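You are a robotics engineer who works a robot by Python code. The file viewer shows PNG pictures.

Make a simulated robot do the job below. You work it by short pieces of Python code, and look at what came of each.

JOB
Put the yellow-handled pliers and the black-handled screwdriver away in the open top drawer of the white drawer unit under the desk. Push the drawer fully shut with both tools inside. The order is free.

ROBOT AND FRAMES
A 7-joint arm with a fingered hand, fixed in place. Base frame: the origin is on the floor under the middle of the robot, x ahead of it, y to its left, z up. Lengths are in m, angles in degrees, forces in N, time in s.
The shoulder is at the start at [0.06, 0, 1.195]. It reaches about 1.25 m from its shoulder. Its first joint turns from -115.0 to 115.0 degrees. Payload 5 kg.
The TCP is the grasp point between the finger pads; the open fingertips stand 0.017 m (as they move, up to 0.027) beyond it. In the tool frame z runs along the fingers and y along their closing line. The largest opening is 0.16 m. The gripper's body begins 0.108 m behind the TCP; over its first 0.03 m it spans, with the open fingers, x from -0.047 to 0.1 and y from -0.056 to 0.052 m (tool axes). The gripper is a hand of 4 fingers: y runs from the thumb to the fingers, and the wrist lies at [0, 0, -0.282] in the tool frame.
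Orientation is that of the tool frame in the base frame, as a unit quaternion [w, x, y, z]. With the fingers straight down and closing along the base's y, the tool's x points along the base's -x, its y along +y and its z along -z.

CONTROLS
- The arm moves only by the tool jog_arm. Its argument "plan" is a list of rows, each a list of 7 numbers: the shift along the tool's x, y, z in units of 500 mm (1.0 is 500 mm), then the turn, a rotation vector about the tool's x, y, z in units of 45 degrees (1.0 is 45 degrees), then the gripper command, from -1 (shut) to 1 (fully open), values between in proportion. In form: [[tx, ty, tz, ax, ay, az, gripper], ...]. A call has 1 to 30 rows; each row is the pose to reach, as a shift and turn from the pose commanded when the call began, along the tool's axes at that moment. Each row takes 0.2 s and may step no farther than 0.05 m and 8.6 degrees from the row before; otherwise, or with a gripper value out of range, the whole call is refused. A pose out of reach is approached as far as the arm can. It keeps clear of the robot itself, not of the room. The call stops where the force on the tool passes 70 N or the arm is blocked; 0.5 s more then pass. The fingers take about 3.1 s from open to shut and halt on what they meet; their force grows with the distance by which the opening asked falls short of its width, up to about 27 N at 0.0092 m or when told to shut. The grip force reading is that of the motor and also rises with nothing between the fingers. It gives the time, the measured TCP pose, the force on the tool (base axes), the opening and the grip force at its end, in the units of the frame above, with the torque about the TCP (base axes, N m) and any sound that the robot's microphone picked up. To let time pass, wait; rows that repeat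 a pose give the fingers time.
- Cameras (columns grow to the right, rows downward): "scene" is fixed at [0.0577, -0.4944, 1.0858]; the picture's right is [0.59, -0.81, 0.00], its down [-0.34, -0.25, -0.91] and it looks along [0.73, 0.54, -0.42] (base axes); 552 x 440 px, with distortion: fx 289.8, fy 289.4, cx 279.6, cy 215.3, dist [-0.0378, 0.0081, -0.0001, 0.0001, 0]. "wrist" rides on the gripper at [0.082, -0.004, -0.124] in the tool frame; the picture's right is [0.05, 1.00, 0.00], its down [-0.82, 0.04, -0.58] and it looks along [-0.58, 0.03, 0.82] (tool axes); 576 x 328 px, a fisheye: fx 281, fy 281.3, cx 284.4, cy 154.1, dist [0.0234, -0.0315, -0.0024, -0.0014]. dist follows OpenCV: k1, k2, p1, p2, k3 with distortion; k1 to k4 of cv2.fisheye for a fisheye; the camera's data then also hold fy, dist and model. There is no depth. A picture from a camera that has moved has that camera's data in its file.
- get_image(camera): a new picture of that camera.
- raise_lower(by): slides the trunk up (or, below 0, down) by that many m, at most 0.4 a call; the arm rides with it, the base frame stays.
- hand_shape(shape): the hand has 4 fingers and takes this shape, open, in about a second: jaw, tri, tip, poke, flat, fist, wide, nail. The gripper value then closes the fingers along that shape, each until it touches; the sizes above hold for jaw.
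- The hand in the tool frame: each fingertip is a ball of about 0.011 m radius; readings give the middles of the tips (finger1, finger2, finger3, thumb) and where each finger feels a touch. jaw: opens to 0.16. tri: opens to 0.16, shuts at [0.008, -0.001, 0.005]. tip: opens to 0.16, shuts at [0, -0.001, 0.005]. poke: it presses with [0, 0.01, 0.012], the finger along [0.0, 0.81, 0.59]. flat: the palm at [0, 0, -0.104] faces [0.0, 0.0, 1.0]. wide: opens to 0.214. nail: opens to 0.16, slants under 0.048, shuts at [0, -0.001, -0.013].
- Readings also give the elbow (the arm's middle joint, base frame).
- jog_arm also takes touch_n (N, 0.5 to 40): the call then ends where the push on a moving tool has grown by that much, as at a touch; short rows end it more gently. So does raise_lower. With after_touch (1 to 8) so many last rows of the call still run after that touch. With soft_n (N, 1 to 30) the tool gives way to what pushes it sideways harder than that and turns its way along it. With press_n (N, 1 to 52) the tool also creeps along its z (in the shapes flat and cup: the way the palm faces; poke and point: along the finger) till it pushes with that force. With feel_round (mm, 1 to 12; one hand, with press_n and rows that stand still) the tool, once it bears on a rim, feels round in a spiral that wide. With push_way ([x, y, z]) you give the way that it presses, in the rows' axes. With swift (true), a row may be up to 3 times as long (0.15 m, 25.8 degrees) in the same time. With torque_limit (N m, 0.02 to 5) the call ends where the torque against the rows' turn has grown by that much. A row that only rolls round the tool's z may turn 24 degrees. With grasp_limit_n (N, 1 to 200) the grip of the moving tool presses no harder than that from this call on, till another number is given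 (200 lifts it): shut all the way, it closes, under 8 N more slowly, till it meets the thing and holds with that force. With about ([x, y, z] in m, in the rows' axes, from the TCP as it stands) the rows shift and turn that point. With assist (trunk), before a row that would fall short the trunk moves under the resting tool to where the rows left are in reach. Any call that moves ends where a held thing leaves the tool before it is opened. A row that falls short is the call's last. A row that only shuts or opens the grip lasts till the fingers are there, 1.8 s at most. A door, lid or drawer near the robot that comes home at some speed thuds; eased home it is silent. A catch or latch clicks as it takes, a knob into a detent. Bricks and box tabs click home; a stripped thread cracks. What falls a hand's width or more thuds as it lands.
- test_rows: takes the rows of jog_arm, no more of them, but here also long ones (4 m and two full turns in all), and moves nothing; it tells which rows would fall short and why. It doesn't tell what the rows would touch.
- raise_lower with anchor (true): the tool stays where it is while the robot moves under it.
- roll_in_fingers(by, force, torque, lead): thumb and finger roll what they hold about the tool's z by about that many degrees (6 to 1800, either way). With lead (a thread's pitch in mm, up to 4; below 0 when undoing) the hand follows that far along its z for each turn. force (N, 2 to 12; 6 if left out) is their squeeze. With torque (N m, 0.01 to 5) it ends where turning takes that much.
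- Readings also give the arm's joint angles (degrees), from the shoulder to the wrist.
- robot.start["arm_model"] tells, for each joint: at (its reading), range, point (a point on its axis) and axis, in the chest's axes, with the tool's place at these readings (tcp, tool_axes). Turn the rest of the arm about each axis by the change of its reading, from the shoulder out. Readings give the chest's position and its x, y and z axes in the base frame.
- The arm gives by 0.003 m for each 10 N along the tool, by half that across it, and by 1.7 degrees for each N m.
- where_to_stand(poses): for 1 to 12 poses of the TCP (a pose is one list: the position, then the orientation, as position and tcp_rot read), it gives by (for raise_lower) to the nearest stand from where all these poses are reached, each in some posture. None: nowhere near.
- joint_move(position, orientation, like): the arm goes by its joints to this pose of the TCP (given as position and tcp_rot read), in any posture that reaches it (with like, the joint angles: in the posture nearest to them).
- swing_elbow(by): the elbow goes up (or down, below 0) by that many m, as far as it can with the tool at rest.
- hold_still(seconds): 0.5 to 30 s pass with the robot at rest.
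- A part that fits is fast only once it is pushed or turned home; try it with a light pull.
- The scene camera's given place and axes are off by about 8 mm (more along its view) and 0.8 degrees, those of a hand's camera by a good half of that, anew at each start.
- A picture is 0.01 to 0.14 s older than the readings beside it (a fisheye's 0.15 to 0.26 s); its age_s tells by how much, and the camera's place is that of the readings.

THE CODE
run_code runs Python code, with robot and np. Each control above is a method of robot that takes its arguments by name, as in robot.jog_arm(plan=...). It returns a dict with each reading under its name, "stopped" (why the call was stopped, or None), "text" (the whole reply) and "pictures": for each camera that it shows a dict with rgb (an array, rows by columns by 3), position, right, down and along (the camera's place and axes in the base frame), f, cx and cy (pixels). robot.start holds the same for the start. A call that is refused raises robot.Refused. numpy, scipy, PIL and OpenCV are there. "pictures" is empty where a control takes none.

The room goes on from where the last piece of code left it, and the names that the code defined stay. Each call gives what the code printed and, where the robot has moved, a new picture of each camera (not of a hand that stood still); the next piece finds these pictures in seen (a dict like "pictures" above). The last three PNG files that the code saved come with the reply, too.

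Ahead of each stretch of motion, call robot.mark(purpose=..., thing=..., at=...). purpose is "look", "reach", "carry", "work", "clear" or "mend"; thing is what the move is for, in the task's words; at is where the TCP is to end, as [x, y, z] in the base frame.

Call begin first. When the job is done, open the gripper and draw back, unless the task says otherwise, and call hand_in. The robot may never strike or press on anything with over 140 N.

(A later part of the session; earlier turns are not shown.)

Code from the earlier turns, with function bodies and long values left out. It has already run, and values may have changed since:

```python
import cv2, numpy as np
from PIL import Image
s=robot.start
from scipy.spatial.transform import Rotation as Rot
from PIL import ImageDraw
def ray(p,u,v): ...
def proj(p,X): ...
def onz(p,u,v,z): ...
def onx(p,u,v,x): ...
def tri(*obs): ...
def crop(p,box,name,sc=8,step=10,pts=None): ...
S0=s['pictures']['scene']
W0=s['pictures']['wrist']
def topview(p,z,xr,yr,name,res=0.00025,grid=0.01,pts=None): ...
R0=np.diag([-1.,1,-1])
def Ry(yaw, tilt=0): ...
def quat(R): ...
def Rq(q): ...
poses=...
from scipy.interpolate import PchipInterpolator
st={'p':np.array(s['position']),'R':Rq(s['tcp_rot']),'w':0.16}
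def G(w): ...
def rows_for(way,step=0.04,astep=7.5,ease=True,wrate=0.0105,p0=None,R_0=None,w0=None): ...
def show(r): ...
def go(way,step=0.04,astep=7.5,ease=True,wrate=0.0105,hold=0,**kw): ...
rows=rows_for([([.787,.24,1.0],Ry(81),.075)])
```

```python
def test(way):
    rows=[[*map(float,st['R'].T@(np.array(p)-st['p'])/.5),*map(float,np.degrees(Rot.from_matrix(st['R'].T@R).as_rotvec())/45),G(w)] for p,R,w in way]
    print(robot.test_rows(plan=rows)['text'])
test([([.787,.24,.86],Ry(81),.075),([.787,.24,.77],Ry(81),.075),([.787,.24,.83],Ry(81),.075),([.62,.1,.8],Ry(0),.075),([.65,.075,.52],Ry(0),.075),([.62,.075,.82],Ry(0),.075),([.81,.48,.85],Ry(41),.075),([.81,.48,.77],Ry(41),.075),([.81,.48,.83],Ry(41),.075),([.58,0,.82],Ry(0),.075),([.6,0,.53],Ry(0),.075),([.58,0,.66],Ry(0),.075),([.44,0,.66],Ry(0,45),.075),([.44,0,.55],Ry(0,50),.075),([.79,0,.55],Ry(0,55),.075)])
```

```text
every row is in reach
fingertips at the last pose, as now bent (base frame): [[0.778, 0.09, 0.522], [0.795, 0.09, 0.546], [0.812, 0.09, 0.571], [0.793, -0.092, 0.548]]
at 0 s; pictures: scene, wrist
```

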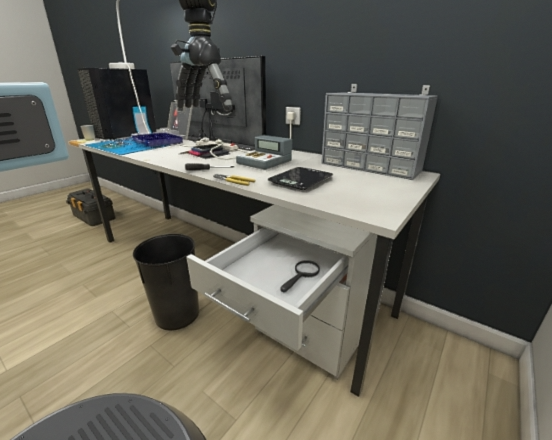

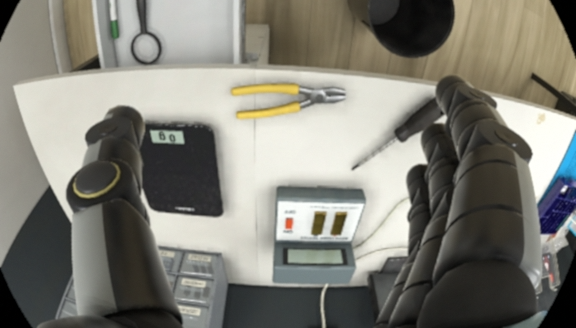

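```python
robot.mark(purpose='reach',thing='yellow-handled pliers',at=[.788,.242,.775])
r=go([([.788,.242,.835],Ry(81),.074)])
```

```text
13 rows
time: 3.1
position: [0.7878, 0.2422, 0.836]
tcp_rot: [-0.003, 0.649, 0.761, 0.0]
ft_force: [0.5, -0.2, 0.5]
wrist_torque: [0.0, 0.0, -0.02]
grip_width: 0.0747
gripper_force: 0.0
shape: jaw
fingertips: [[0.0298, 0.0481, 0.0055], [0.0003, 0.0484, 0.0058], [-0.03, 0.0469, 0.006], [-0.0001, -0.0509, 0.004]]
joint angles: [-24.4, 56.1, -9.4, 84.0, 12.3, 41.1, 0.7]
elbow: [0.4636, 0.1724, 1.4392]
joints allow a turn about the tool's z of: [200.0, -220.0]
trunk travel left (down, up): [-0.55, 0.44]
chest position: [0.0002, -0.0009, 1.1953]
chest axes: [[1.0, 0.0, -0.0001], [0.0, 1.0, -0.0001], [0.0001, 0.0001, 1.0]]
at 3 s; pictures: scene, wrist
```

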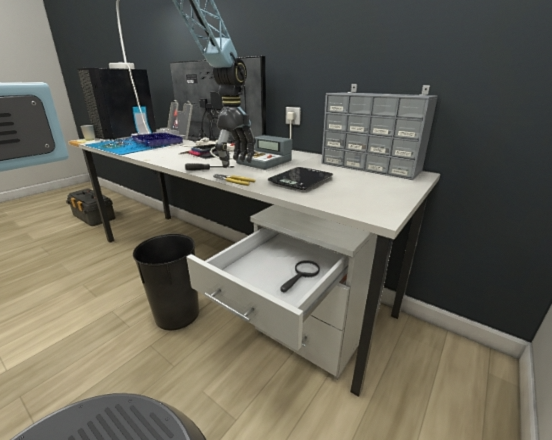

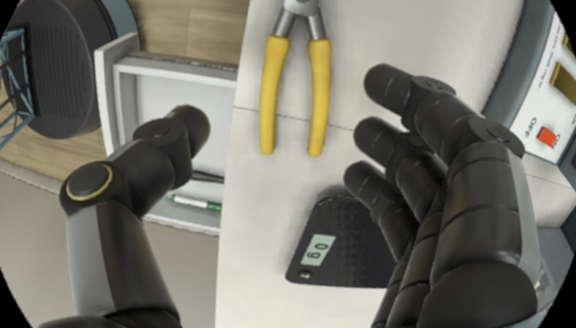

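```python
W1=robot.get_image(camera='wrist')['pictures']['wrist'];r1=r
tips=np.array(r['position'])+np.array(r['fingertips'])@Rq(r['tcp_rot']).T
print(tips)
crop(W1,(220,0,420,220),'a.png',6,pts=proj(W1,tips))
crop(W1,(80,20,260,250),'b.png',6,pts=proj(W1,tips))
topview(W1,.757,(.72,.88),(.15,.36),'c.png',res=.0002)
```

```text
[[0.8306 0.2792 0.8304]
 [0.8355 0.2502 0.83  ]
 [0.8388 0.22   0.8297]
 [0.7375 0.2341 0.8322]]
at 3 s; pictures: a.png, b.png, c.png
```

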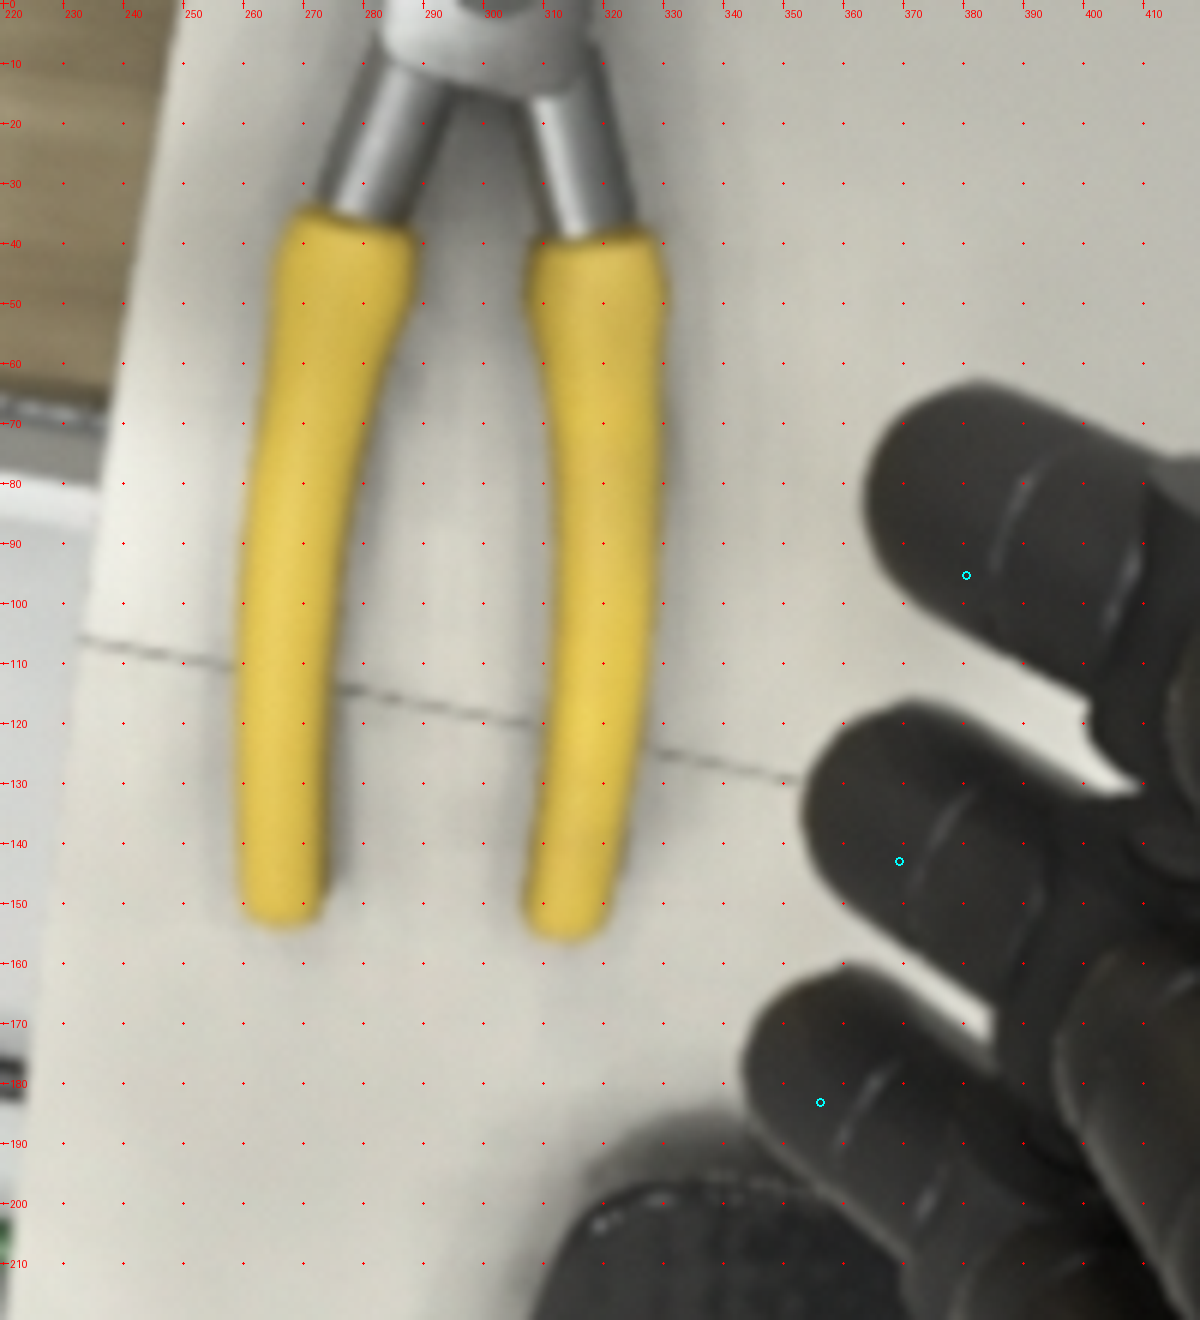

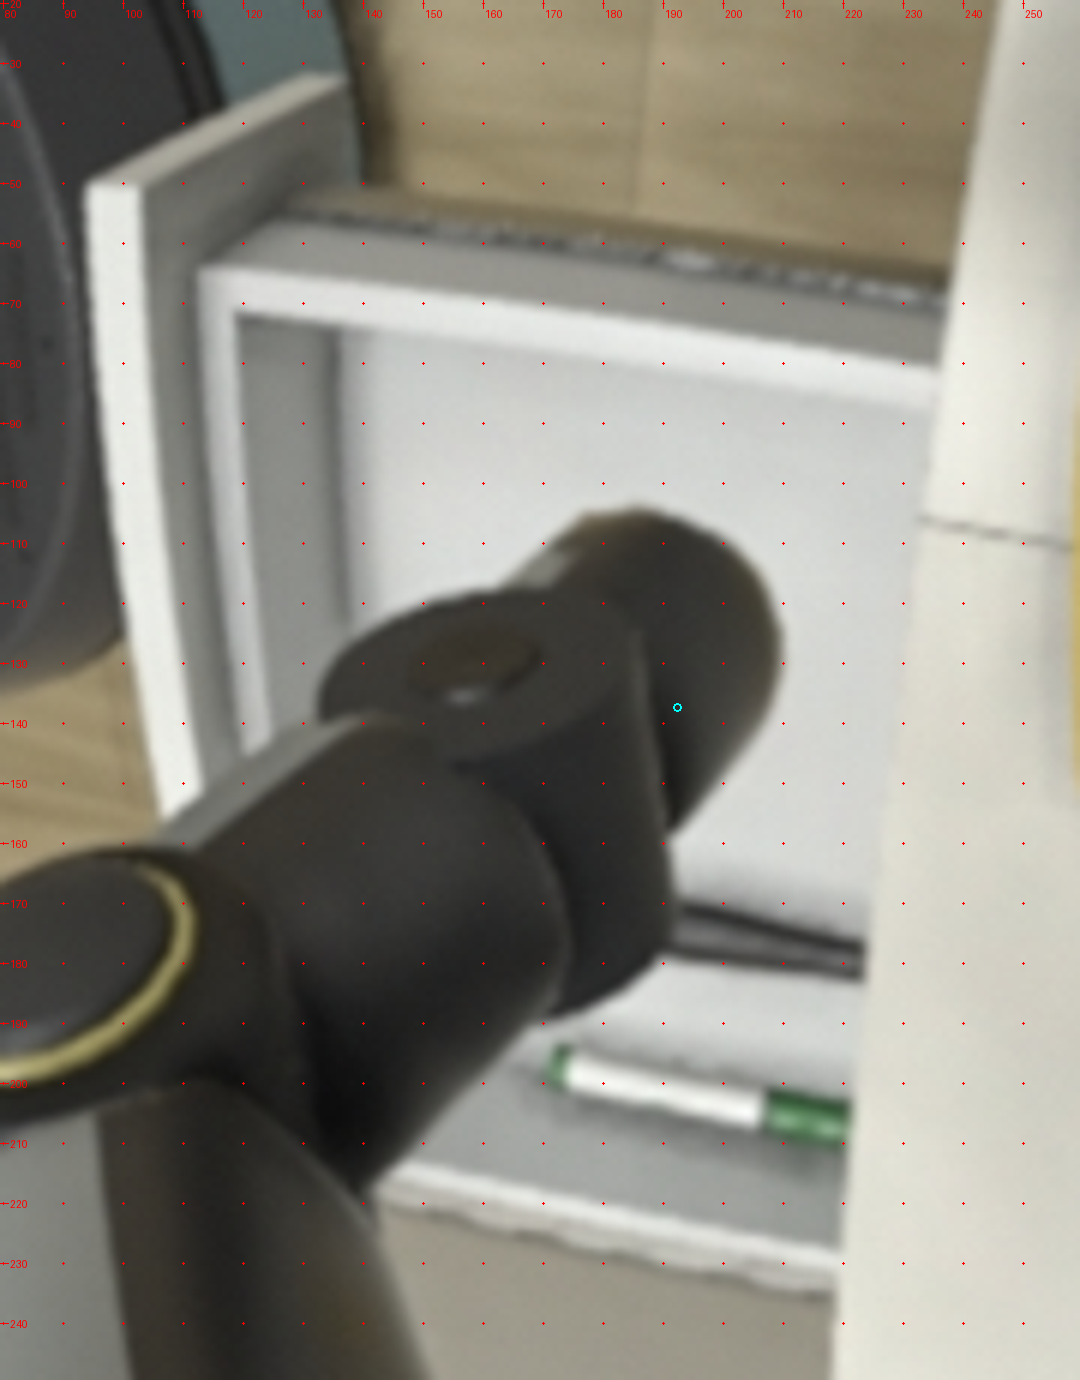

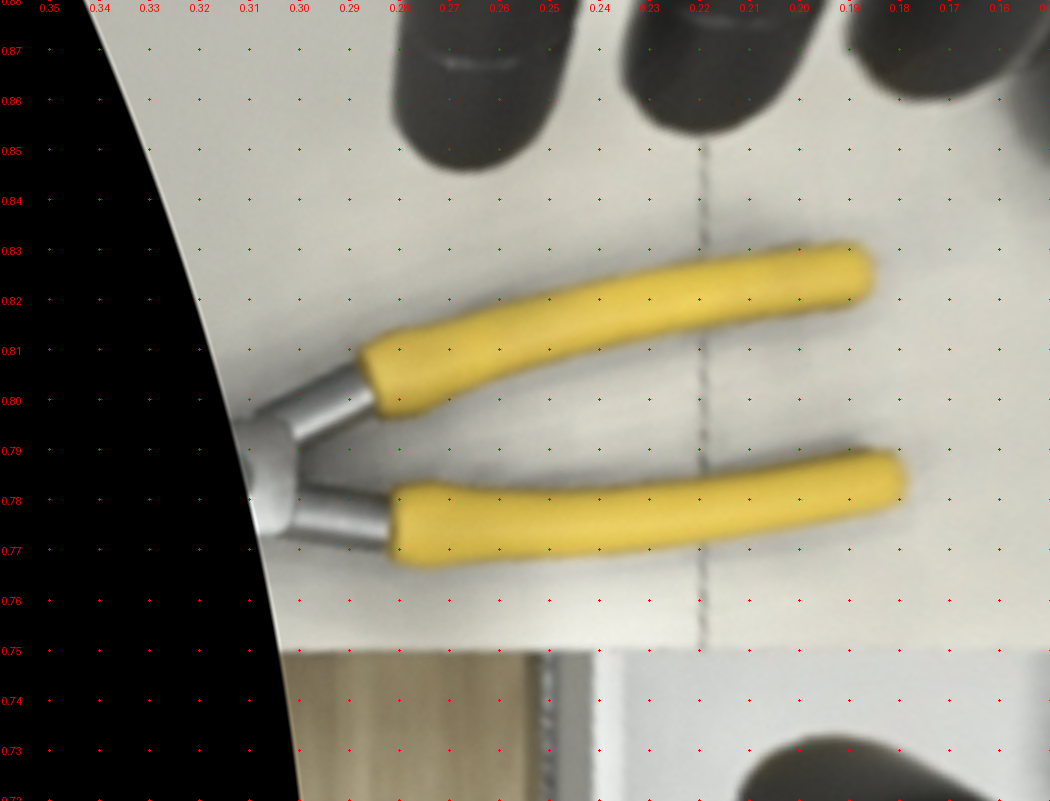

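```python
from scipy.optimize import least_squares
def corr(p,c):
    q=dict(p);B=np.stack([p['right'],p['down'],p['along']],1)
    B2=B@Rot.from_rotvec(np.radians(c[3:6])).as_matrix()
    q['position']=p['position']+B@c[:3];q['right'],q['down'],q['along']=B2.T
    return q
views={'S0':S0,'W0':W0,'W1':W1}
obs={
'hn':{'S0':(248.5,183),'W0':(231,91.5),'W1':(266.3,153)},
'hf':{'S0':(254.5,180.3),'W0':(236,114.8),'W1':(313.3,155.5)},
'sn':{'W0':(298.5,88.8),'W1':(278.5,35.5),'S0':(225.5,178.5)},
'sf':{'W0':(299.5,105.8),'W1':(318,38)},
'tip':{'S0':(213,175.5),'W0':(345,94)},
'seam':{'W0':(254.3,68.3),'W1':(232.6,105.6)},
'sdtip':{'S0':(233.5,166.3),'W0':(351.5,169)},
'sdneck':{'S0':(209,166.2),'W0':(397.5,137)},
'mag':{'S0':(306.8,268),'W0':(145.7,47.7)},
'dc':{'S0':(394.7,230.3),'W0':(13.3,86)},
'ub':{'S0':(254.5,328),'W0':(268,24.5)},
'fL':{'S0':(186.3,256),'W1':(93.8,50.3)},
'fLb':{'S0':(191,253.5),'W1':(102.5,50.3)},
'fLlow':{'S0':(191.3,287.5),'W1':(130.5,31.5)},
'pen':{'W0':(113,20),'W1':(206.8,204.7)},
}
tipobs=[('W1',tips[0],(384,84)),('W1',tips[1],(372,135)),('W1',tips[2],(360,177)),('W1',tips[3],(187,128))]
def BA(tw=.25):
    names=list(obs);X0=[tri(*[(views[v],*uv) for v,uv in obs[n].items()])[0] for n in names]
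    def cams(x): return {v:corr(p,x[:6] if v[0]=='S' else x[6:12]) for v,p in views.items()}
    def f(x):
        C=cams(x);e=[x[:3]/.006,x[3:6]/.6,x[6:9]/.0035,x[9:12]/.35]
        for i,n in enumerate(names):
            for v,uv in obs[n].items(): e.append((proj(C[v],x[12+3*i:15+3*i])[0]-uv)/.7)
        for v,X,uv in tipobs: e.append((proj(C[v],X)[0]-uv)*tw)
        return np.concatenate(e)
    o=least_squares(f,np.r_[np.zeros(12),np.ravel(X0)],x_scale='jac')
    print('scene',o.x[:6],'wrist',o.x[6:12],'cost',o.cost)
    C=cams(o.x)
    for i,n in enumerate(names):
        X=o.x[12+3*i:15+3*i];print(n,X,[np.round(proj(C[v],X)[0]-uv,1).tolist() for v,uv in obs[n].items()])
    print([np.round(proj(C[v],X)[0]-uv,1).tolist() for v,X,uv in tipobs])
    return o.x[:6],o.x[6:12]
BA(0.001);cS,cW=BA()
```

```text
scene [ 0.0001 -0.0008 -0.0006 -0.0872  0.0084 -0.006 ] wrist [-0.0009  0.0043  0.0034 -0.2939 -0.048  -0.0797] cost 3.6106757314527416
hn [0.7849 0.174  0.7581] [[-0.3, 0.3], [-0.1, 0.2], [-0.1, -0.0]]
hf [0.826  0.18   0.7574] [[0.0, -0.0], [-0.3, 0.5], [-0.2, -0.3]]
sn [0.7749 0.2763 0.7599] [[0.0, -0.1], [-0.0, -0.0], [0.3, -0.1]]
sf [0.8026 0.2806 0.76  ] [[0.5, -0.4], [0.1, 0.2]]
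tip [0.7792 0.349  0.7573] [[0.4, -0.1], [0.1, -0.1]]
seam [0.7493 0.209  0.7487] [[0.1, -0.1], [0.0, 0.0]]
sdtip [0.9273 0.3872 0.7543] [[-0.1, 0.1], [-0.0, 0.0]]
sdneck [0.8486 0.4545 0.7614] [[-0.3, 0.1], [-0.1, 0.1]]
mag [ 0.7714 -0.0873  0.5108] [[-0.2, 0.1], [-0.1, 0.1]]
dc [ 0.7518 -0.3493  0.7461] [[0.1, -0.1], [0.1, -0.1]]
ub [0.7995 0.1921 0.0388] [[0.0, -0.0], [0.0, -0.0]]
fL [0.5018 0.189  0.5943] [[0.0, 0.0], [-0.0, -0.0]]
fLb [0.5195 0.1898 0.5944] [[-0.2, -0.0], [0.1, 0.1]]
fLlow [0.5019 0.1898 0.471 ] [[0.1, 0.0], [-0.0, -0.0]]
pen [ 0.6894 -0.1744  0.5119] [[-0.1, 0.2], [-0.1, -0.2]]
[[0.4, 0.7], [1.1, -1.2], [-0.6, -1.5], [5.3, -0.4]]
scene [-0.0001 -0.0005 -0.0004 -0.0937  0.0396 -0.0496] wrist [-0.0002  0.0037  0.0045 -0.3417 -0.1304 -0.1085] cost 4.368098007977791
hn [0.7852 0.1741 0.7575] [[-0.3, 0.3], [-0.1, 0.2], [-0.1, -0.0]]
hf [0.8262 0.18   0.7567] [[-0.0, -0.0], [-0.3, 0.5], [-0.2, -0.3]]
sn [0.7753 0.2763 0.7592] [[-0.1, -0.0], [-0.0, -0.1], [0.4, -0.2]]
sf [0.8029 0.2806 0.7595] [[0.4, -0.3], [0.1, 0.2]]
tip [0.7795 0.3489 0.7566] [[0.4, -0.1], [0.1, -0.1]]
seam [0.7497 0.209  0.7481] [[0.0, -0.0], [0.0, 0.0]]
sdtip [0.9275 0.387  0.7536] [[-0.1, 0.1], [-0.0, 0.0]]
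sdneck [0.8488 0.4543 0.7607] [[-0.3, 0.1], [-0.1, 0.1]]
mag [ 0.7719 -0.0875  0.5103] [[-0.2, 0.1], [-0.1, 0.1]]
dc [ 0.7521 -0.3494  0.7458] [[0.1, -0.1], [0.1, -0.1]]
ub [0.8003 0.1913 0.0381] [[0.1, -0.0], [0.1, -0.1]]
fL [0.502  0.1887 0.5937] [[0.0, 0.0], [-0.0, -0.0]]
fLb [0.5197 0.1895 0.5937] [[-0.2, -0.0], [0.1, 0.1]]
fLlow [0.5021 0.1894 0.4705] [[0.1, 0.0], [-0.0, -0.0]]
pen [ 0.6896 -0.1738  0.5124] [[-0.1, 0.1], [-0.1, -0.1]]
[[0.3, 1.0], [0.9, -0.5], [-0.9, -0.6], [3.9, 0.3]]
at 3 s; pictures: none, as the robot has not moved
```

```python
Sc=corr(S0,cS);W0c=corr(W0,cW);W1c=corr(W1,cW)
topview(W1c,.757,(.72,.88),(.15,.36),'c.png',res=.0002)
print('inner top corner',onx(W1c,118.5,71.5,.532),onx(W1c,112.5,64,.520))
for z in (.56,.57,.58): print(z,'left wall top mid',onz(W0c,235.5,10,z),onz(W1c,200,80.5,z),onz(Sc,230,246,z),'right',onz(W0c,97,30,z),onz(W1c,200,226.5,z),onz(Sc,320,283,z))
for z in (.49,.5,.51): print(z,'floor/front wall',onz(W1c,136,80,z),'floor/left wall',onz(Sc,240,257,z),'right',onz(W0c,115,55,z))
topview(W0c,.505,(.6,.85),(-.22,.2),'a.png',res=.0004,grid=.02)
```

```text
inner top corner [0.532  0.1458 0.5665] [0.52   0.1576 0.5658]
0.56 left wall top mid [0.6839 0.1502 0.56  ] [0.6735 0.1466 0.56  ] [0.6651 0.1644 0.56  ] right [ 0.7016 -0.194   0.56  ] [ 0.6842 -0.1994  0.56  ] [ 0.67   -0.1922  0.56  ]
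0.57 left wall top mid [0.6827 0.1519 0.57  ] [0.676  0.1508 0.57  ] [0.6535 0.1519 0.57  ] right [ 0.7001 -0.1865  0.57  ] [ 0.6864 -0.1864  0.57  ] [ 0.6583 -0.1979  0.57  ]
0.58 left wall top mid [0.6816 0.1535 0.58  ] [0.6785 0.1551 0.58  ] [0.642  0.1394 0.58  ] right [ 0.6987 -0.179   0.58  ] [ 0.6887 -0.1735  0.58  ] [ 0.6467 -0.2036  0.58  ]
0.49 floor/front wall [0.5253 0.0992 0.49  ] floor/left wall [0.7108 0.1648 0.49  ] right [ 0.7889 -0.197   0.49  ]
0.5 floor/front wall [0.5305 0.1038 0.5   ] floor/left wall [0.6999 0.1538 0.5   ] right [ 0.7863 -0.1902  0.5   ]
0.51 floor/front wall [0.5358 0.1085 0.51  ] floor/left wall [0.6889 0.1427 0.51  ] right [ 0.7836 -0.1835  0.51  ]
at 3 s; pictures: c.png, a.png
```

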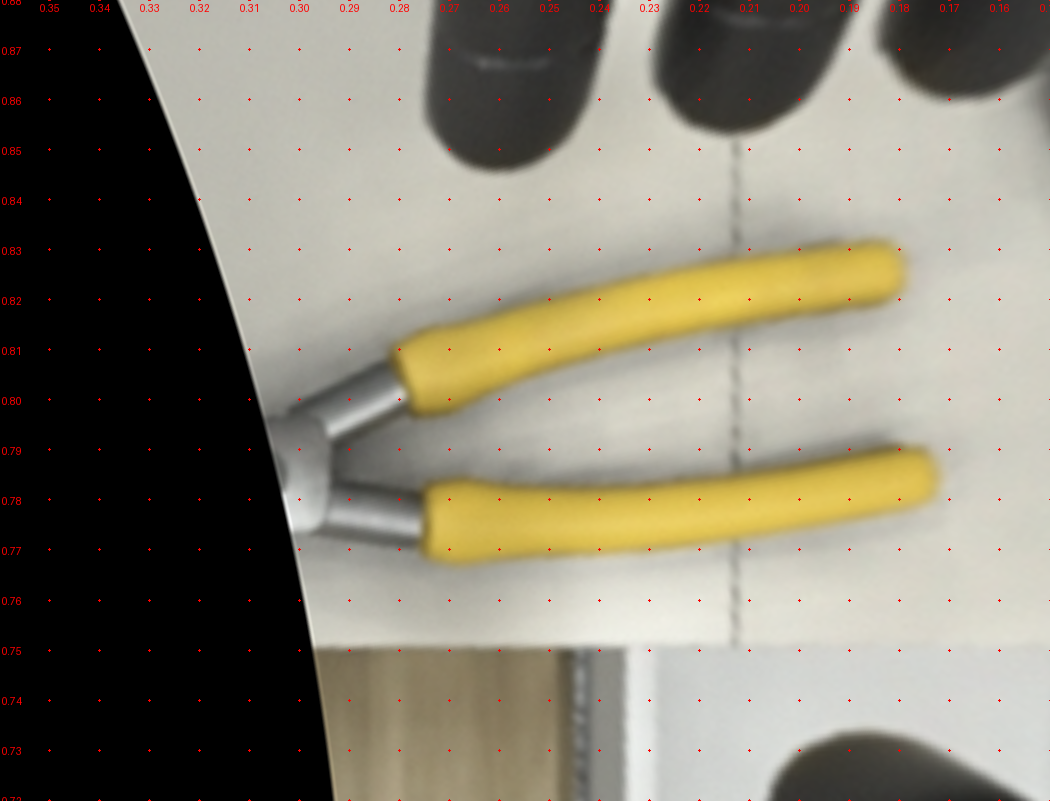

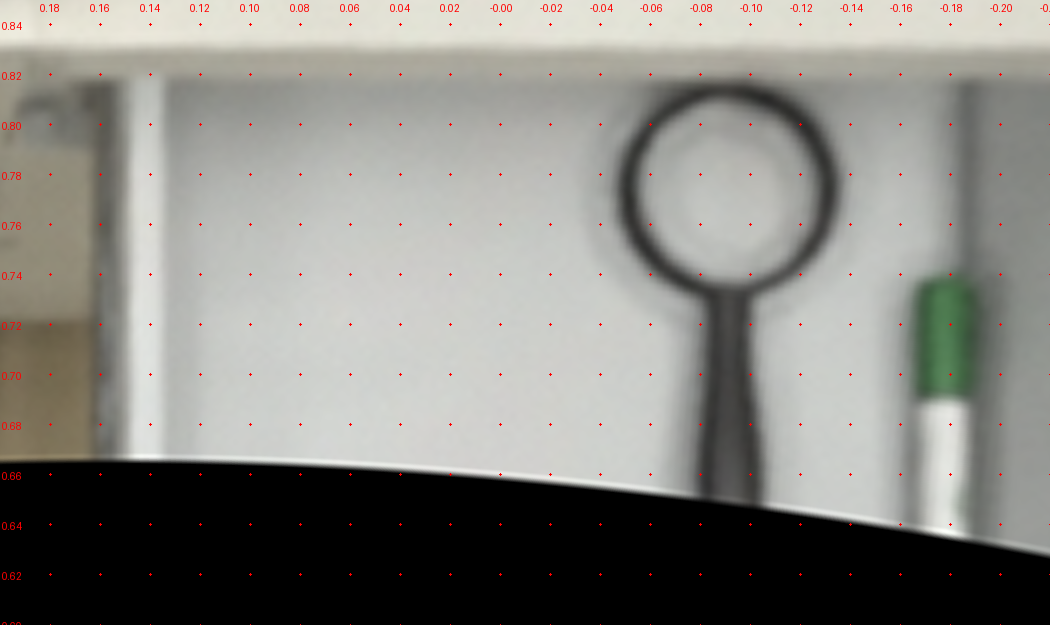

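```python
r=go([([.7965,.241,.80],Ry(81),.070),([.7965,.241,.776],Ry(81),.070)],step=.025)
r=go([([.7965,.241,.760],Ry(81),.070)],step=.002,ease=False,touch_n=2.5)
```

```text
4 rows
time: 4.5
position: [0.7968, 0.2413, 0.7772]
tcp_rot: [-0.003, 0.649, 0.761, 0.0]
ft_force: [-0.4, 0.0, 1.1]
wrist_torque: [0.0, 0.04, 0.01]
grip_width: 0.0707
gripper_force: 0.1
shape: jaw
fingertips: [[0.0303, 0.0455, 0.0053], [-0.0002, 0.0458, 0.0066], [-0.0298, 0.0463, 0.0053], [0.0009, -0.0479, 0.0042]]
joint angles: [-23.5, 61.8, -8.5, 80.8, 12.5, 38.5, 0.4]
elbow: [0.4861, 0.1789, 1.3916]
joints allow a turn about the tool's z of: [200.0, -220.0]
trunk travel left (down, up): [-0.55, 0.44]
chest position: [0.0002, -0.0007, 1.1953]
chest axes: [[1.0, 0.0, -0.0001], [0.0, 1.0, -0.0002], [0.0001, 0.0002, 1.0]]
8 rows
time: 6.2
position: [0.7965, 0.2427, 0.7689]
tcp_rot: [-0.002, 0.648, 0.761, 0.0]
ft_force: [-0.3, 0.5, 0.4]
wrist_torque: [-0.01, 0.0, 0.02]
grip_width: 0.0706
gripper_force: 0.2
shape: jaw
fingertips: [[0.0303, 0.0455, 0.0053], [-0.0002, 0.0458, 0.0066], [-0.0298, 0.0463, 0.0053], [0.0009, -0.0479, 0.0042]]
touch: [-, -, [-0.0324, 0.0457, 0.019], -]
joint angles: [-23.4, 62.4, -8.4, 80.6, 12.5, 38.0, 0.4]
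elbow: [0.4873, 0.1785, 1.3883]
joints allow a turn about the tool's z of: [200.0, -220.0]
trunk travel left (down, up): [-0.55, 0.44]
chest position: [0.0002, -0.0008, 1.1953]
chest axes: [[1.0, 0.0, -0.0001], [0.0, 1.0, -0.0002], [0.0001, 0.0002, 1.0]]
stopped in row 6: the force on the tool changed by as much as was asked; the commanded pose now lies on the row's line, as far along as the tool got
at 6 s; pictures: scene, wrist
```

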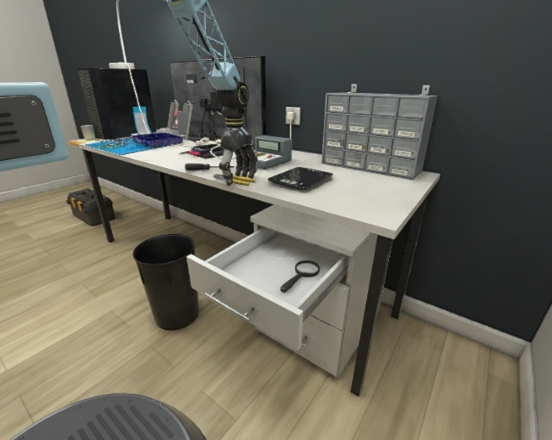

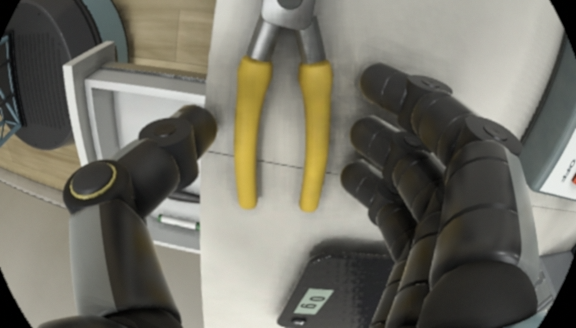

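```python
r=robot.jog_arm(plan=[[0,0,0,0,0,0,-1],[0,0,0,0,0,0,-1]],grasp_limit_n=20);show(r)
st['w']=0.
```

```text
time: 8.2
position: [0.7948, 0.2411, 0.7692]
tcp_rot: [-0.002, 0.648, 0.761, 0.0]
ft_force: [-0.1, 0.0, 0.1]
mean force: [0.3, -0.01, 0.81]
wrist_torque: [0.04, -0.06, 0.0]
grip_width: 0.0446
gripper_force: 19.7
shape: jaw
fingertips: [[0.0299, 0.031, 0.007], [-0.0002, 0.034, 0.0057], [-0.0297, 0.0346, 0.0062], [-0.0004, -0.0336, 0.0038]]
touch: [[0.0305, 0.0235, 0.0078], [-0.0014, 0.0264, 0.0091], [-0.0305, 0.027, 0.0084], [-0.0007, -0.0245, 0.0069]]
joint angles: [-23.4, 62.3, -8.4, 80.8, 12.5, 37.9, 0.4]
elbow: [0.4874, 0.177, 1.3881]
joints allow a turn about the tool's z of: [200.0, -220.0]
trunk travel left (down, up): [-0.55, 0.44]
chest position: [0.0002, -0.0008, 1.1953]
chest axes: [[1.0, 0.0, -0.0001], [0.0, 1.0, -0.0002], [0.0001, 0.0002, 1.0]]
at 8 s; pictures: scene, wrist
```

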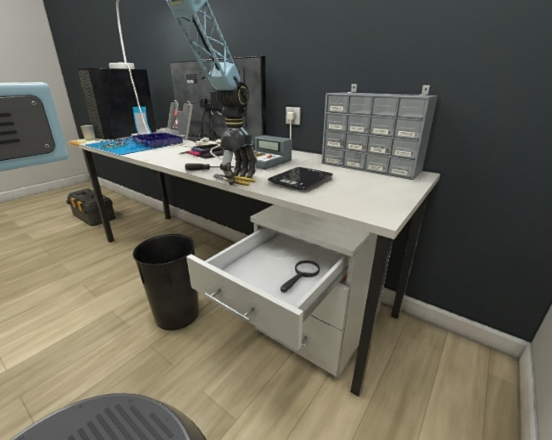

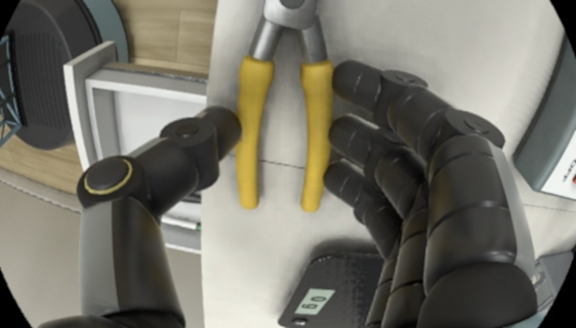

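```python
robot.mark(purpose='carry',thing='yellow-handled pliers',at=[.665,.07,.523])
st['p']=np.array([.7955,.241,.769]);st['R']=Ry(81)
r=go([([.7935,.24,.805],Ry(81),0.)],step=.012)
```

```text
5 rows
time: 9.5
position: [0.7941, 0.2407, 0.8052]
tcp_rot: [-0.002, 0.648, 0.762, 0.0]
ft_force: [-0.6, 0.4, -1.3]
wrist_torque: [-0.03, -0.03, 0.0]
grip_width: 0.0443
gripper_force: 20.2
shape: jaw
fingertips: [[0.0299, 0.031, 0.007], [0.0004, 0.0327, 0.0065], [-0.0297, 0.0346, 0.0062], [-0.0004, -0.0336, 0.0038]]
touch: [[0.0294, 0.023, 0.008], [-0.0012, 0.0255, 0.0079], [-0.0304, 0.0267, 0.0082], [-0.0011, -0.026, 0.0072]]
joint angles: [-23.6, 59.0, -8.7, 82.3, 12.0, 39.7, 0.7]
elbow: [0.4778, 0.1746, 1.4147]
joints allow a turn about the tool's z of: [200.0, -220.0]
trunk travel left (down, up): [-0.55, 0.44]
chest position: [0.0002, -0.0008, 1.1953]
chest axes: [[1.0, 0.0, -0.0001], [0.0, 1.0, -0.0002], [0.0001, 0.0002, 1.0]]
at 10 s; pictures: scene, wrist
```

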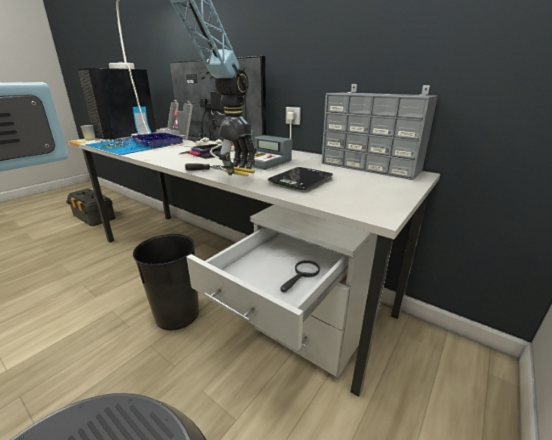

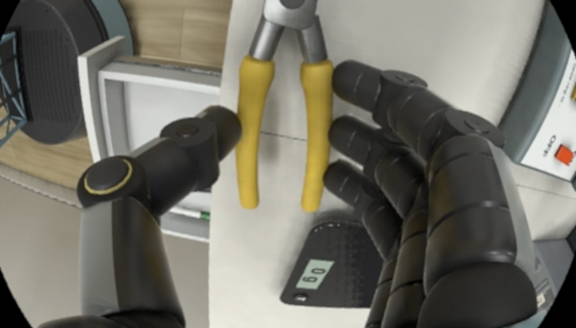

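```python
r=go([([.715,.165,.815],Ry(42),0.),([.655,.08,.77],Ry(3),0.),([.658,.07,.66],Ry(0),0.),([.663,.07,.545],Ry(0),0.)],step=.035,astep=7)
```

```text
20 rows
time: 14.1
position: [0.6628, 0.0705, 0.5461]
tcp_rot: [-0.003, 0.001, 1.0, 0.001]
ft_force: [-0.2, -0.1, -1.6]
wrist_torque: [0.03, -0.04, -0.01]
grip_width: 0.0444
gripper_force: 20.3
shape: jaw
fingertips: [[0.0299, 0.031, 0.007], [0.0004, 0.0327, 0.0065], [-0.0297, 0.0346, 0.0062], [-0.0004, -0.0336, 0.0038]]
touch: [[0.0304, 0.0233, 0.0073], [-0.0007, 0.0254, 0.0081], [-0.0304, 0.0268, 0.0088], [-0.0004, -0.025, 0.0064]]
joint angles: [-3.3, 75.9, 4.0, 95.4, -22.7, 9.8, -63.2]
elbow: [0.5541, 0.0309, 1.274]
joints allow a turn about the tool's z of: [310.0, -150.0]
trunk travel left (down, up): [-0.55, 0.44]
chest position: [0.0004, -0.0008, 1.1953]
chest axes: [[1.0, 0.0, -0.0003], [0.0, 1.0, -0.0001], [0.0003, 0.0001, 1.0]]
at 14 s; pictures: scene, wrist
```

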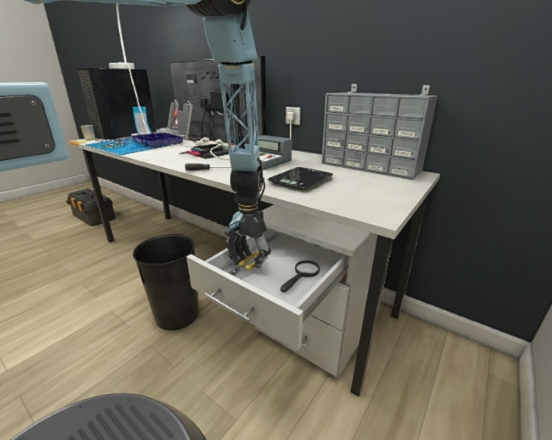

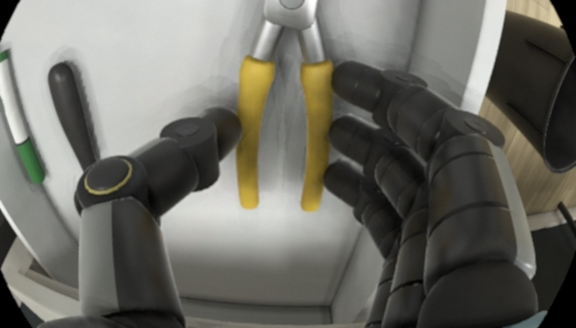

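```python
W2=seen['wrist']
r=go([([.663,.07,.512],Ry(0),0.)],step=.0035,ease=False,touch_n=2.5)
```

```text
10 rows
time: 16.2
position: [0.6629, 0.0707, 0.5251]
tcp_rot: [-0.002, -0.001, 1.0, 0.001]
ft_force: [0.2, -0.2, -1.6]
wrist_torque: [-0.01, 0.01, 0.03]
grip_width: 0.0443
gripper_force: 20.0
shape: jaw
fingertips: [[0.0299, 0.031, 0.007], [0.0004, 0.0327, 0.0065], [-0.0297, 0.0346, 0.0062], [-0.0004, -0.0336, 0.0038]]
touch: [[0.0297, 0.0232, 0.0083], [-0.0014, 0.0252, 0.0078], [-0.0305, 0.0263, 0.0081], [-0.0003, -0.0248, 0.0074]]
joint angles: [-3.3, 78.1, 3.9, 93.4, -23.0, 9.6, -63.2]
elbow: [0.5566, 0.028, 1.2557]
joints allow a turn about the tool's z of: [310.0, -150.0]
trunk travel left (down, up): [-0.55, 0.44]
chest position: [0.0003, -0.0009, 1.1952]
chest axes: [[1.0, 0.0, -0.0002], [0.0, 1.0, -0.0001], [0.0002, 0.0001, 1.0]]
stopped in row 8: the force on the tool changed by as much as was asked; the commanded pose now lies on the row's line, as far along as the tool got
at 16 s; pictures: scene, wrist
```

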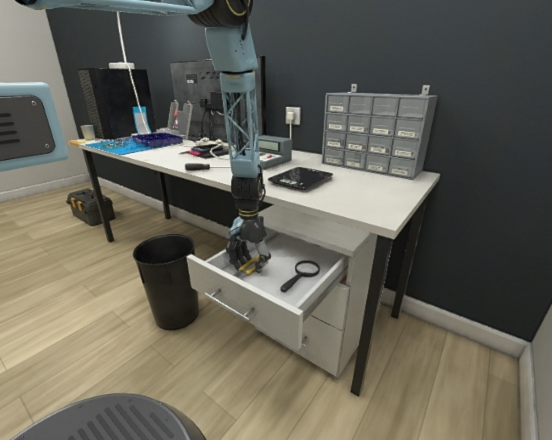

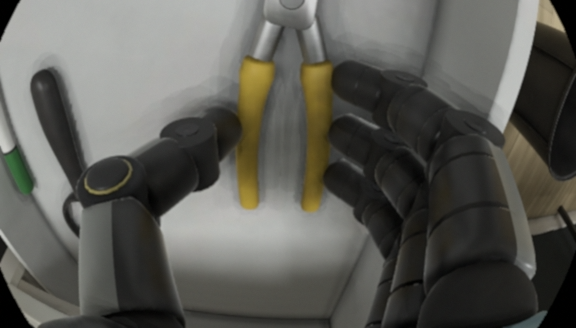

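```python
S3=corr(seen['scene'],cS)
crop(S3,(175,150,245,180),'a.png',16,step=5)
topview(W0c,.763,(.74,.95),(.36,.56),'b.png',res=.00025)
for z in (.761,.764): print(z,onz(Sc,184.7,166.5,z),onz(Sc,209,166.2,z),onz(W0c,397.5,137,z),onz(W0c,425,116,z),onz(W0c,351.5,169,z-.008))
```

```text
0.761 [0.7858 0.5338 0.761 ] [0.8493 0.4533 0.761 ] [0.8484 0.4542 0.761 ] [0.8032 0.4947 0.761 ] [0.9278 0.3873 0.753 ]
0.764 [0.7791 0.5243 0.764 ] [0.842  0.4445 0.764 ] [0.8466 0.4527 0.764 ] [0.8018 0.4928 0.764 ] [0.9255 0.3863 0.756 ]
at 16 s; pictures: a.png, b.png
```

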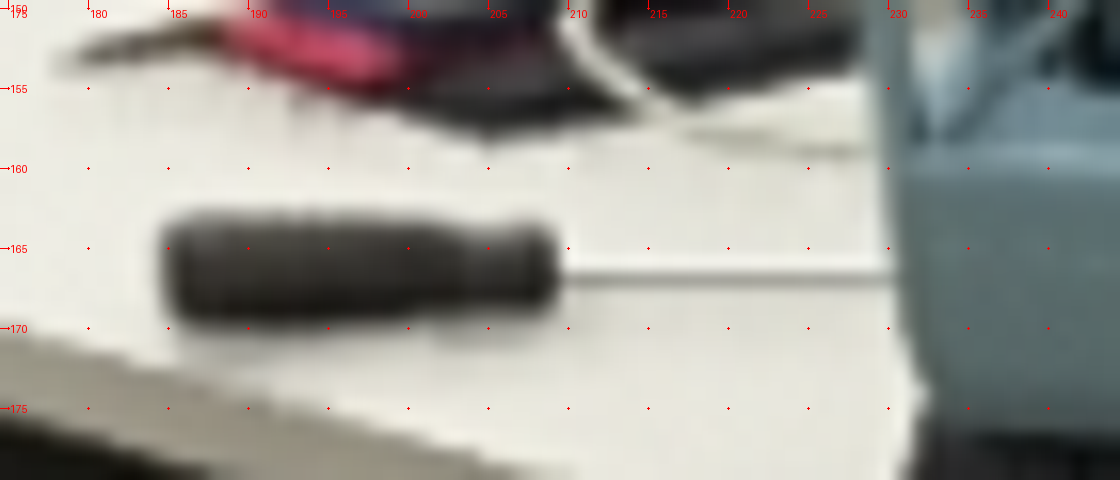

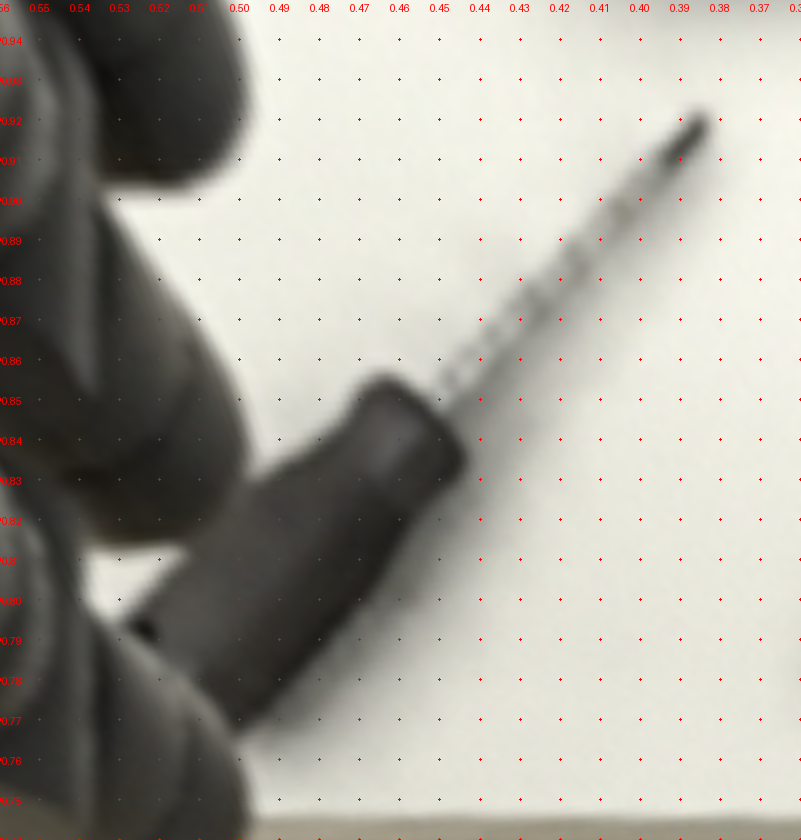

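```python
robot.mark(purpose='clear',thing='yellow-handled pliers',at=[.66,.072,.60])
st['p']=np.array([.663,.07,.5248]);st['R']=Ry(0);st['w']=.044
r=robot.jog_arm(plan=[[0,0,0,0,0,0,G(.062)]]);st['w']=.062;print(r['grip_width'],r.get('touch'),r['stopped'])
if r['grip_width']>.057:
    robot.mark(purpose='reach',thing='black-handled screwdriver',at=[.811,.484,.77])
    r=go([([.661,.071,.60],Ry(0),.062),([.66,.10,.73],Ry(2),.062),([.68,.22,.83],Ry(12),.06),([.77,.41,.85],Ry(35),.056),([.811,.484,.825],Ry(41.6),.054)],step=.042)
```

```text
0.0618 [None, None, [-0.0303, 0.0755, -0.0433], None] None
18 rows
time: 21.7
position: [0.8105, 0.4863, 0.8248]
tcp_rot: [0.0, 0.353, 0.936, -0.004]
ft_force: [-0.2, 1.3, 1.0]
wrist_torque: [-0.02, -0.03, -0.02]
grip_width: 0.0531
gripper_force: 0.1
shape: jaw
fingertips: [[0.0302, 0.0378, 0.0058], [0.0, 0.0382, 0.0068], [-0.0298, 0.0383, 0.0064], [-0.0003, -0.0407, 0.0045]]
joint angles: [-32.1, 70.6, 2.0, 52.4, -2.4, 57.4, -14.6]
elbow: [0.4688, 0.2606, 1.3228]
joints allow a turn about the tool's z of: [210.0, -180.0]
trunk travel left (down, up): [-0.55, 0.44]
chest position: [-0.0001, -0.0008, 1.1954]
chest axes: [[1.0, 0.0, 0.0001], [0.0, 1.0, -0.0002], [-0.0001, 0.0002, 1.0]]
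at 22 s; pictures: scene, wrist
```

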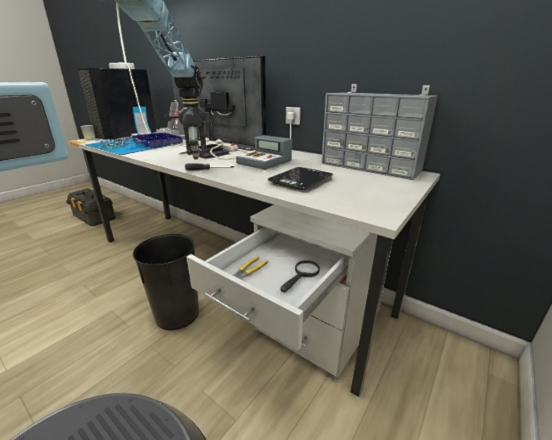

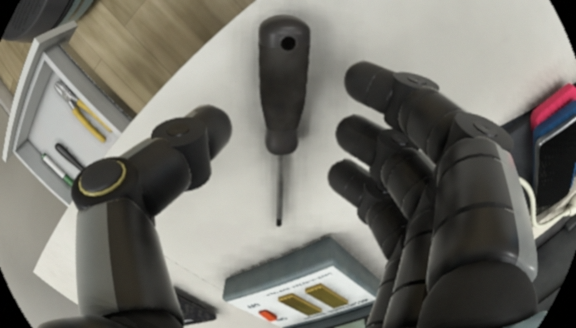

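```python
W4=corr(seen['wrist'],cW);S4=corr(seen['scene'],cS)
crop(W4,(230,0,340,235),'a.png',5)
topview(W4,.766,(.74,.95),(.36,.56),'b.png',res=.00025)
topview(S4,.513,(.5,.85),(-.22,.2),'c.png',res=.0005,grid=.02)
print(tri((W4,279,225.5),(W0c,351.5,169)),tri((W4,281.5,153),(W0c,397.5,137)))
```

```text
(array([0.9247, 0.3857, 0.7583]), [0.0007423734369978245, 0.0007423734369976567]) (array([0.8467, 0.4509, 0.7682]), [0.0022532618040266455, 0.002253261804026702])
at 22 s; pictures: a.png, b.png, c.png
```

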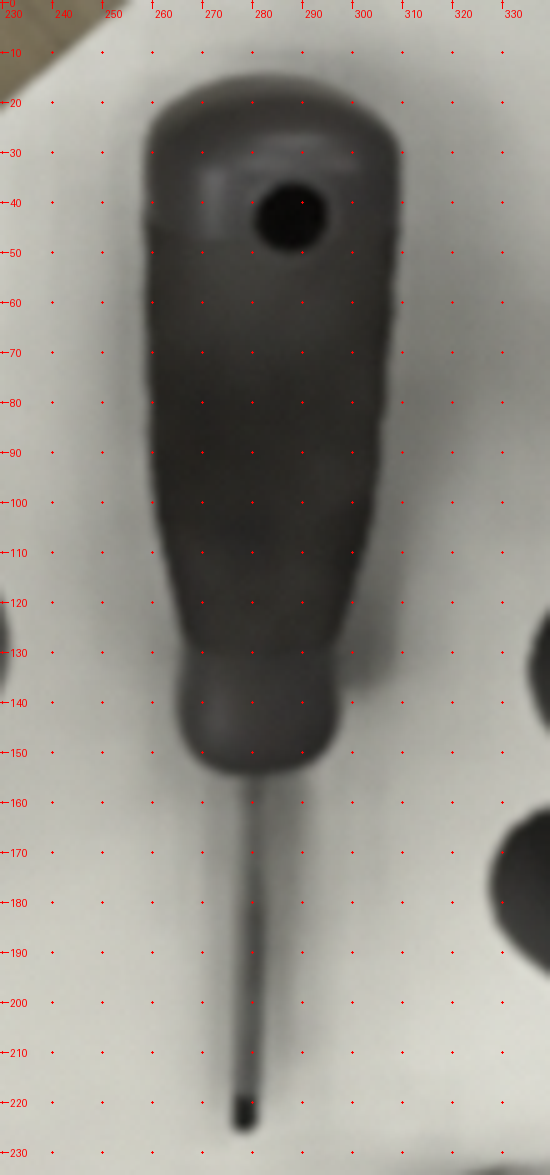

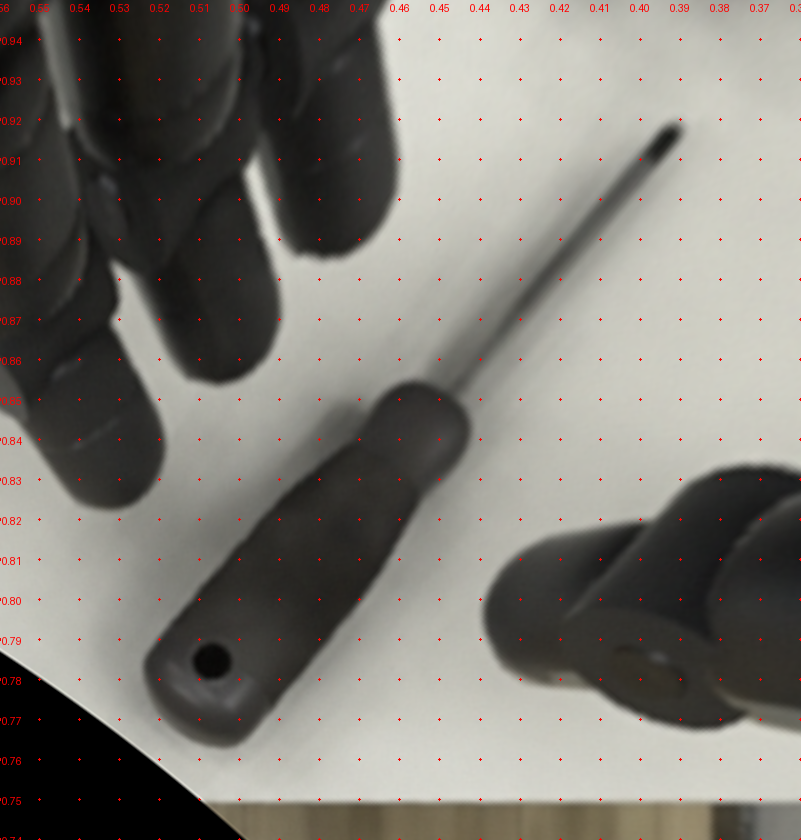

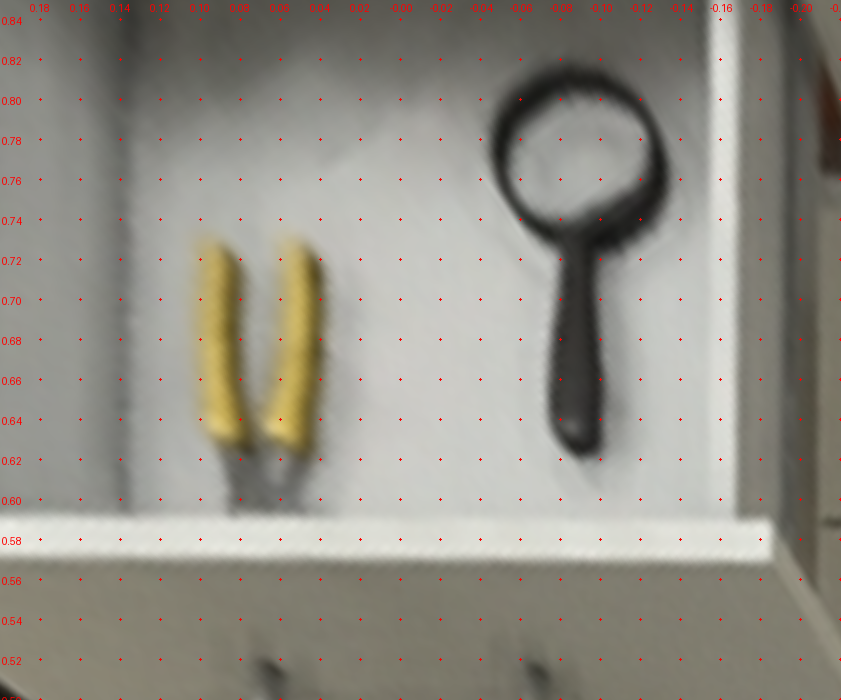

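```python
r=go([([.8075,.4855,.795],Ry(40.5),.054),([.8075,.4855,.771],Ry(40.5),.054)],step=.016)
```

```text
5 rows
time: 23.2
position: [0.8073, 0.486, 0.7712]
tcp_rot: [-0.002, 0.346, 0.938, -0.003]
ft_force: [-0.5, -0.2, -0.7]
wrist_torque: [-0.05, 0.0, 0.02]
grip_width: 0.053
gripper_force: 0.1
shape: jaw
fingertips: [[0.0302, 0.0378, 0.0058], [0.0, 0.0382, 0.0068], [-0.0298, 0.0383, 0.0064], [-0.0003, -0.0407, 0.0045]]
joint angles: [-32.1, 74.7, 2.3, 50.8, -2.7, 54.8, -15.3]
elbow: [0.4794, 0.2611, 1.2844]
joints allow a turn about the tool's z of: [210.0, -170.0]
trunk travel left (down, up): [-0.55, 0.44]
chest position: [0.0001, -0.0007, 1.1954]
chest axes: [[1.0, 0.0, 0.0], [0.0, 1.0, -0.0003], [0.0, 0.0003, 1.0]]
at 23 s; pictures: scene, wrist
```

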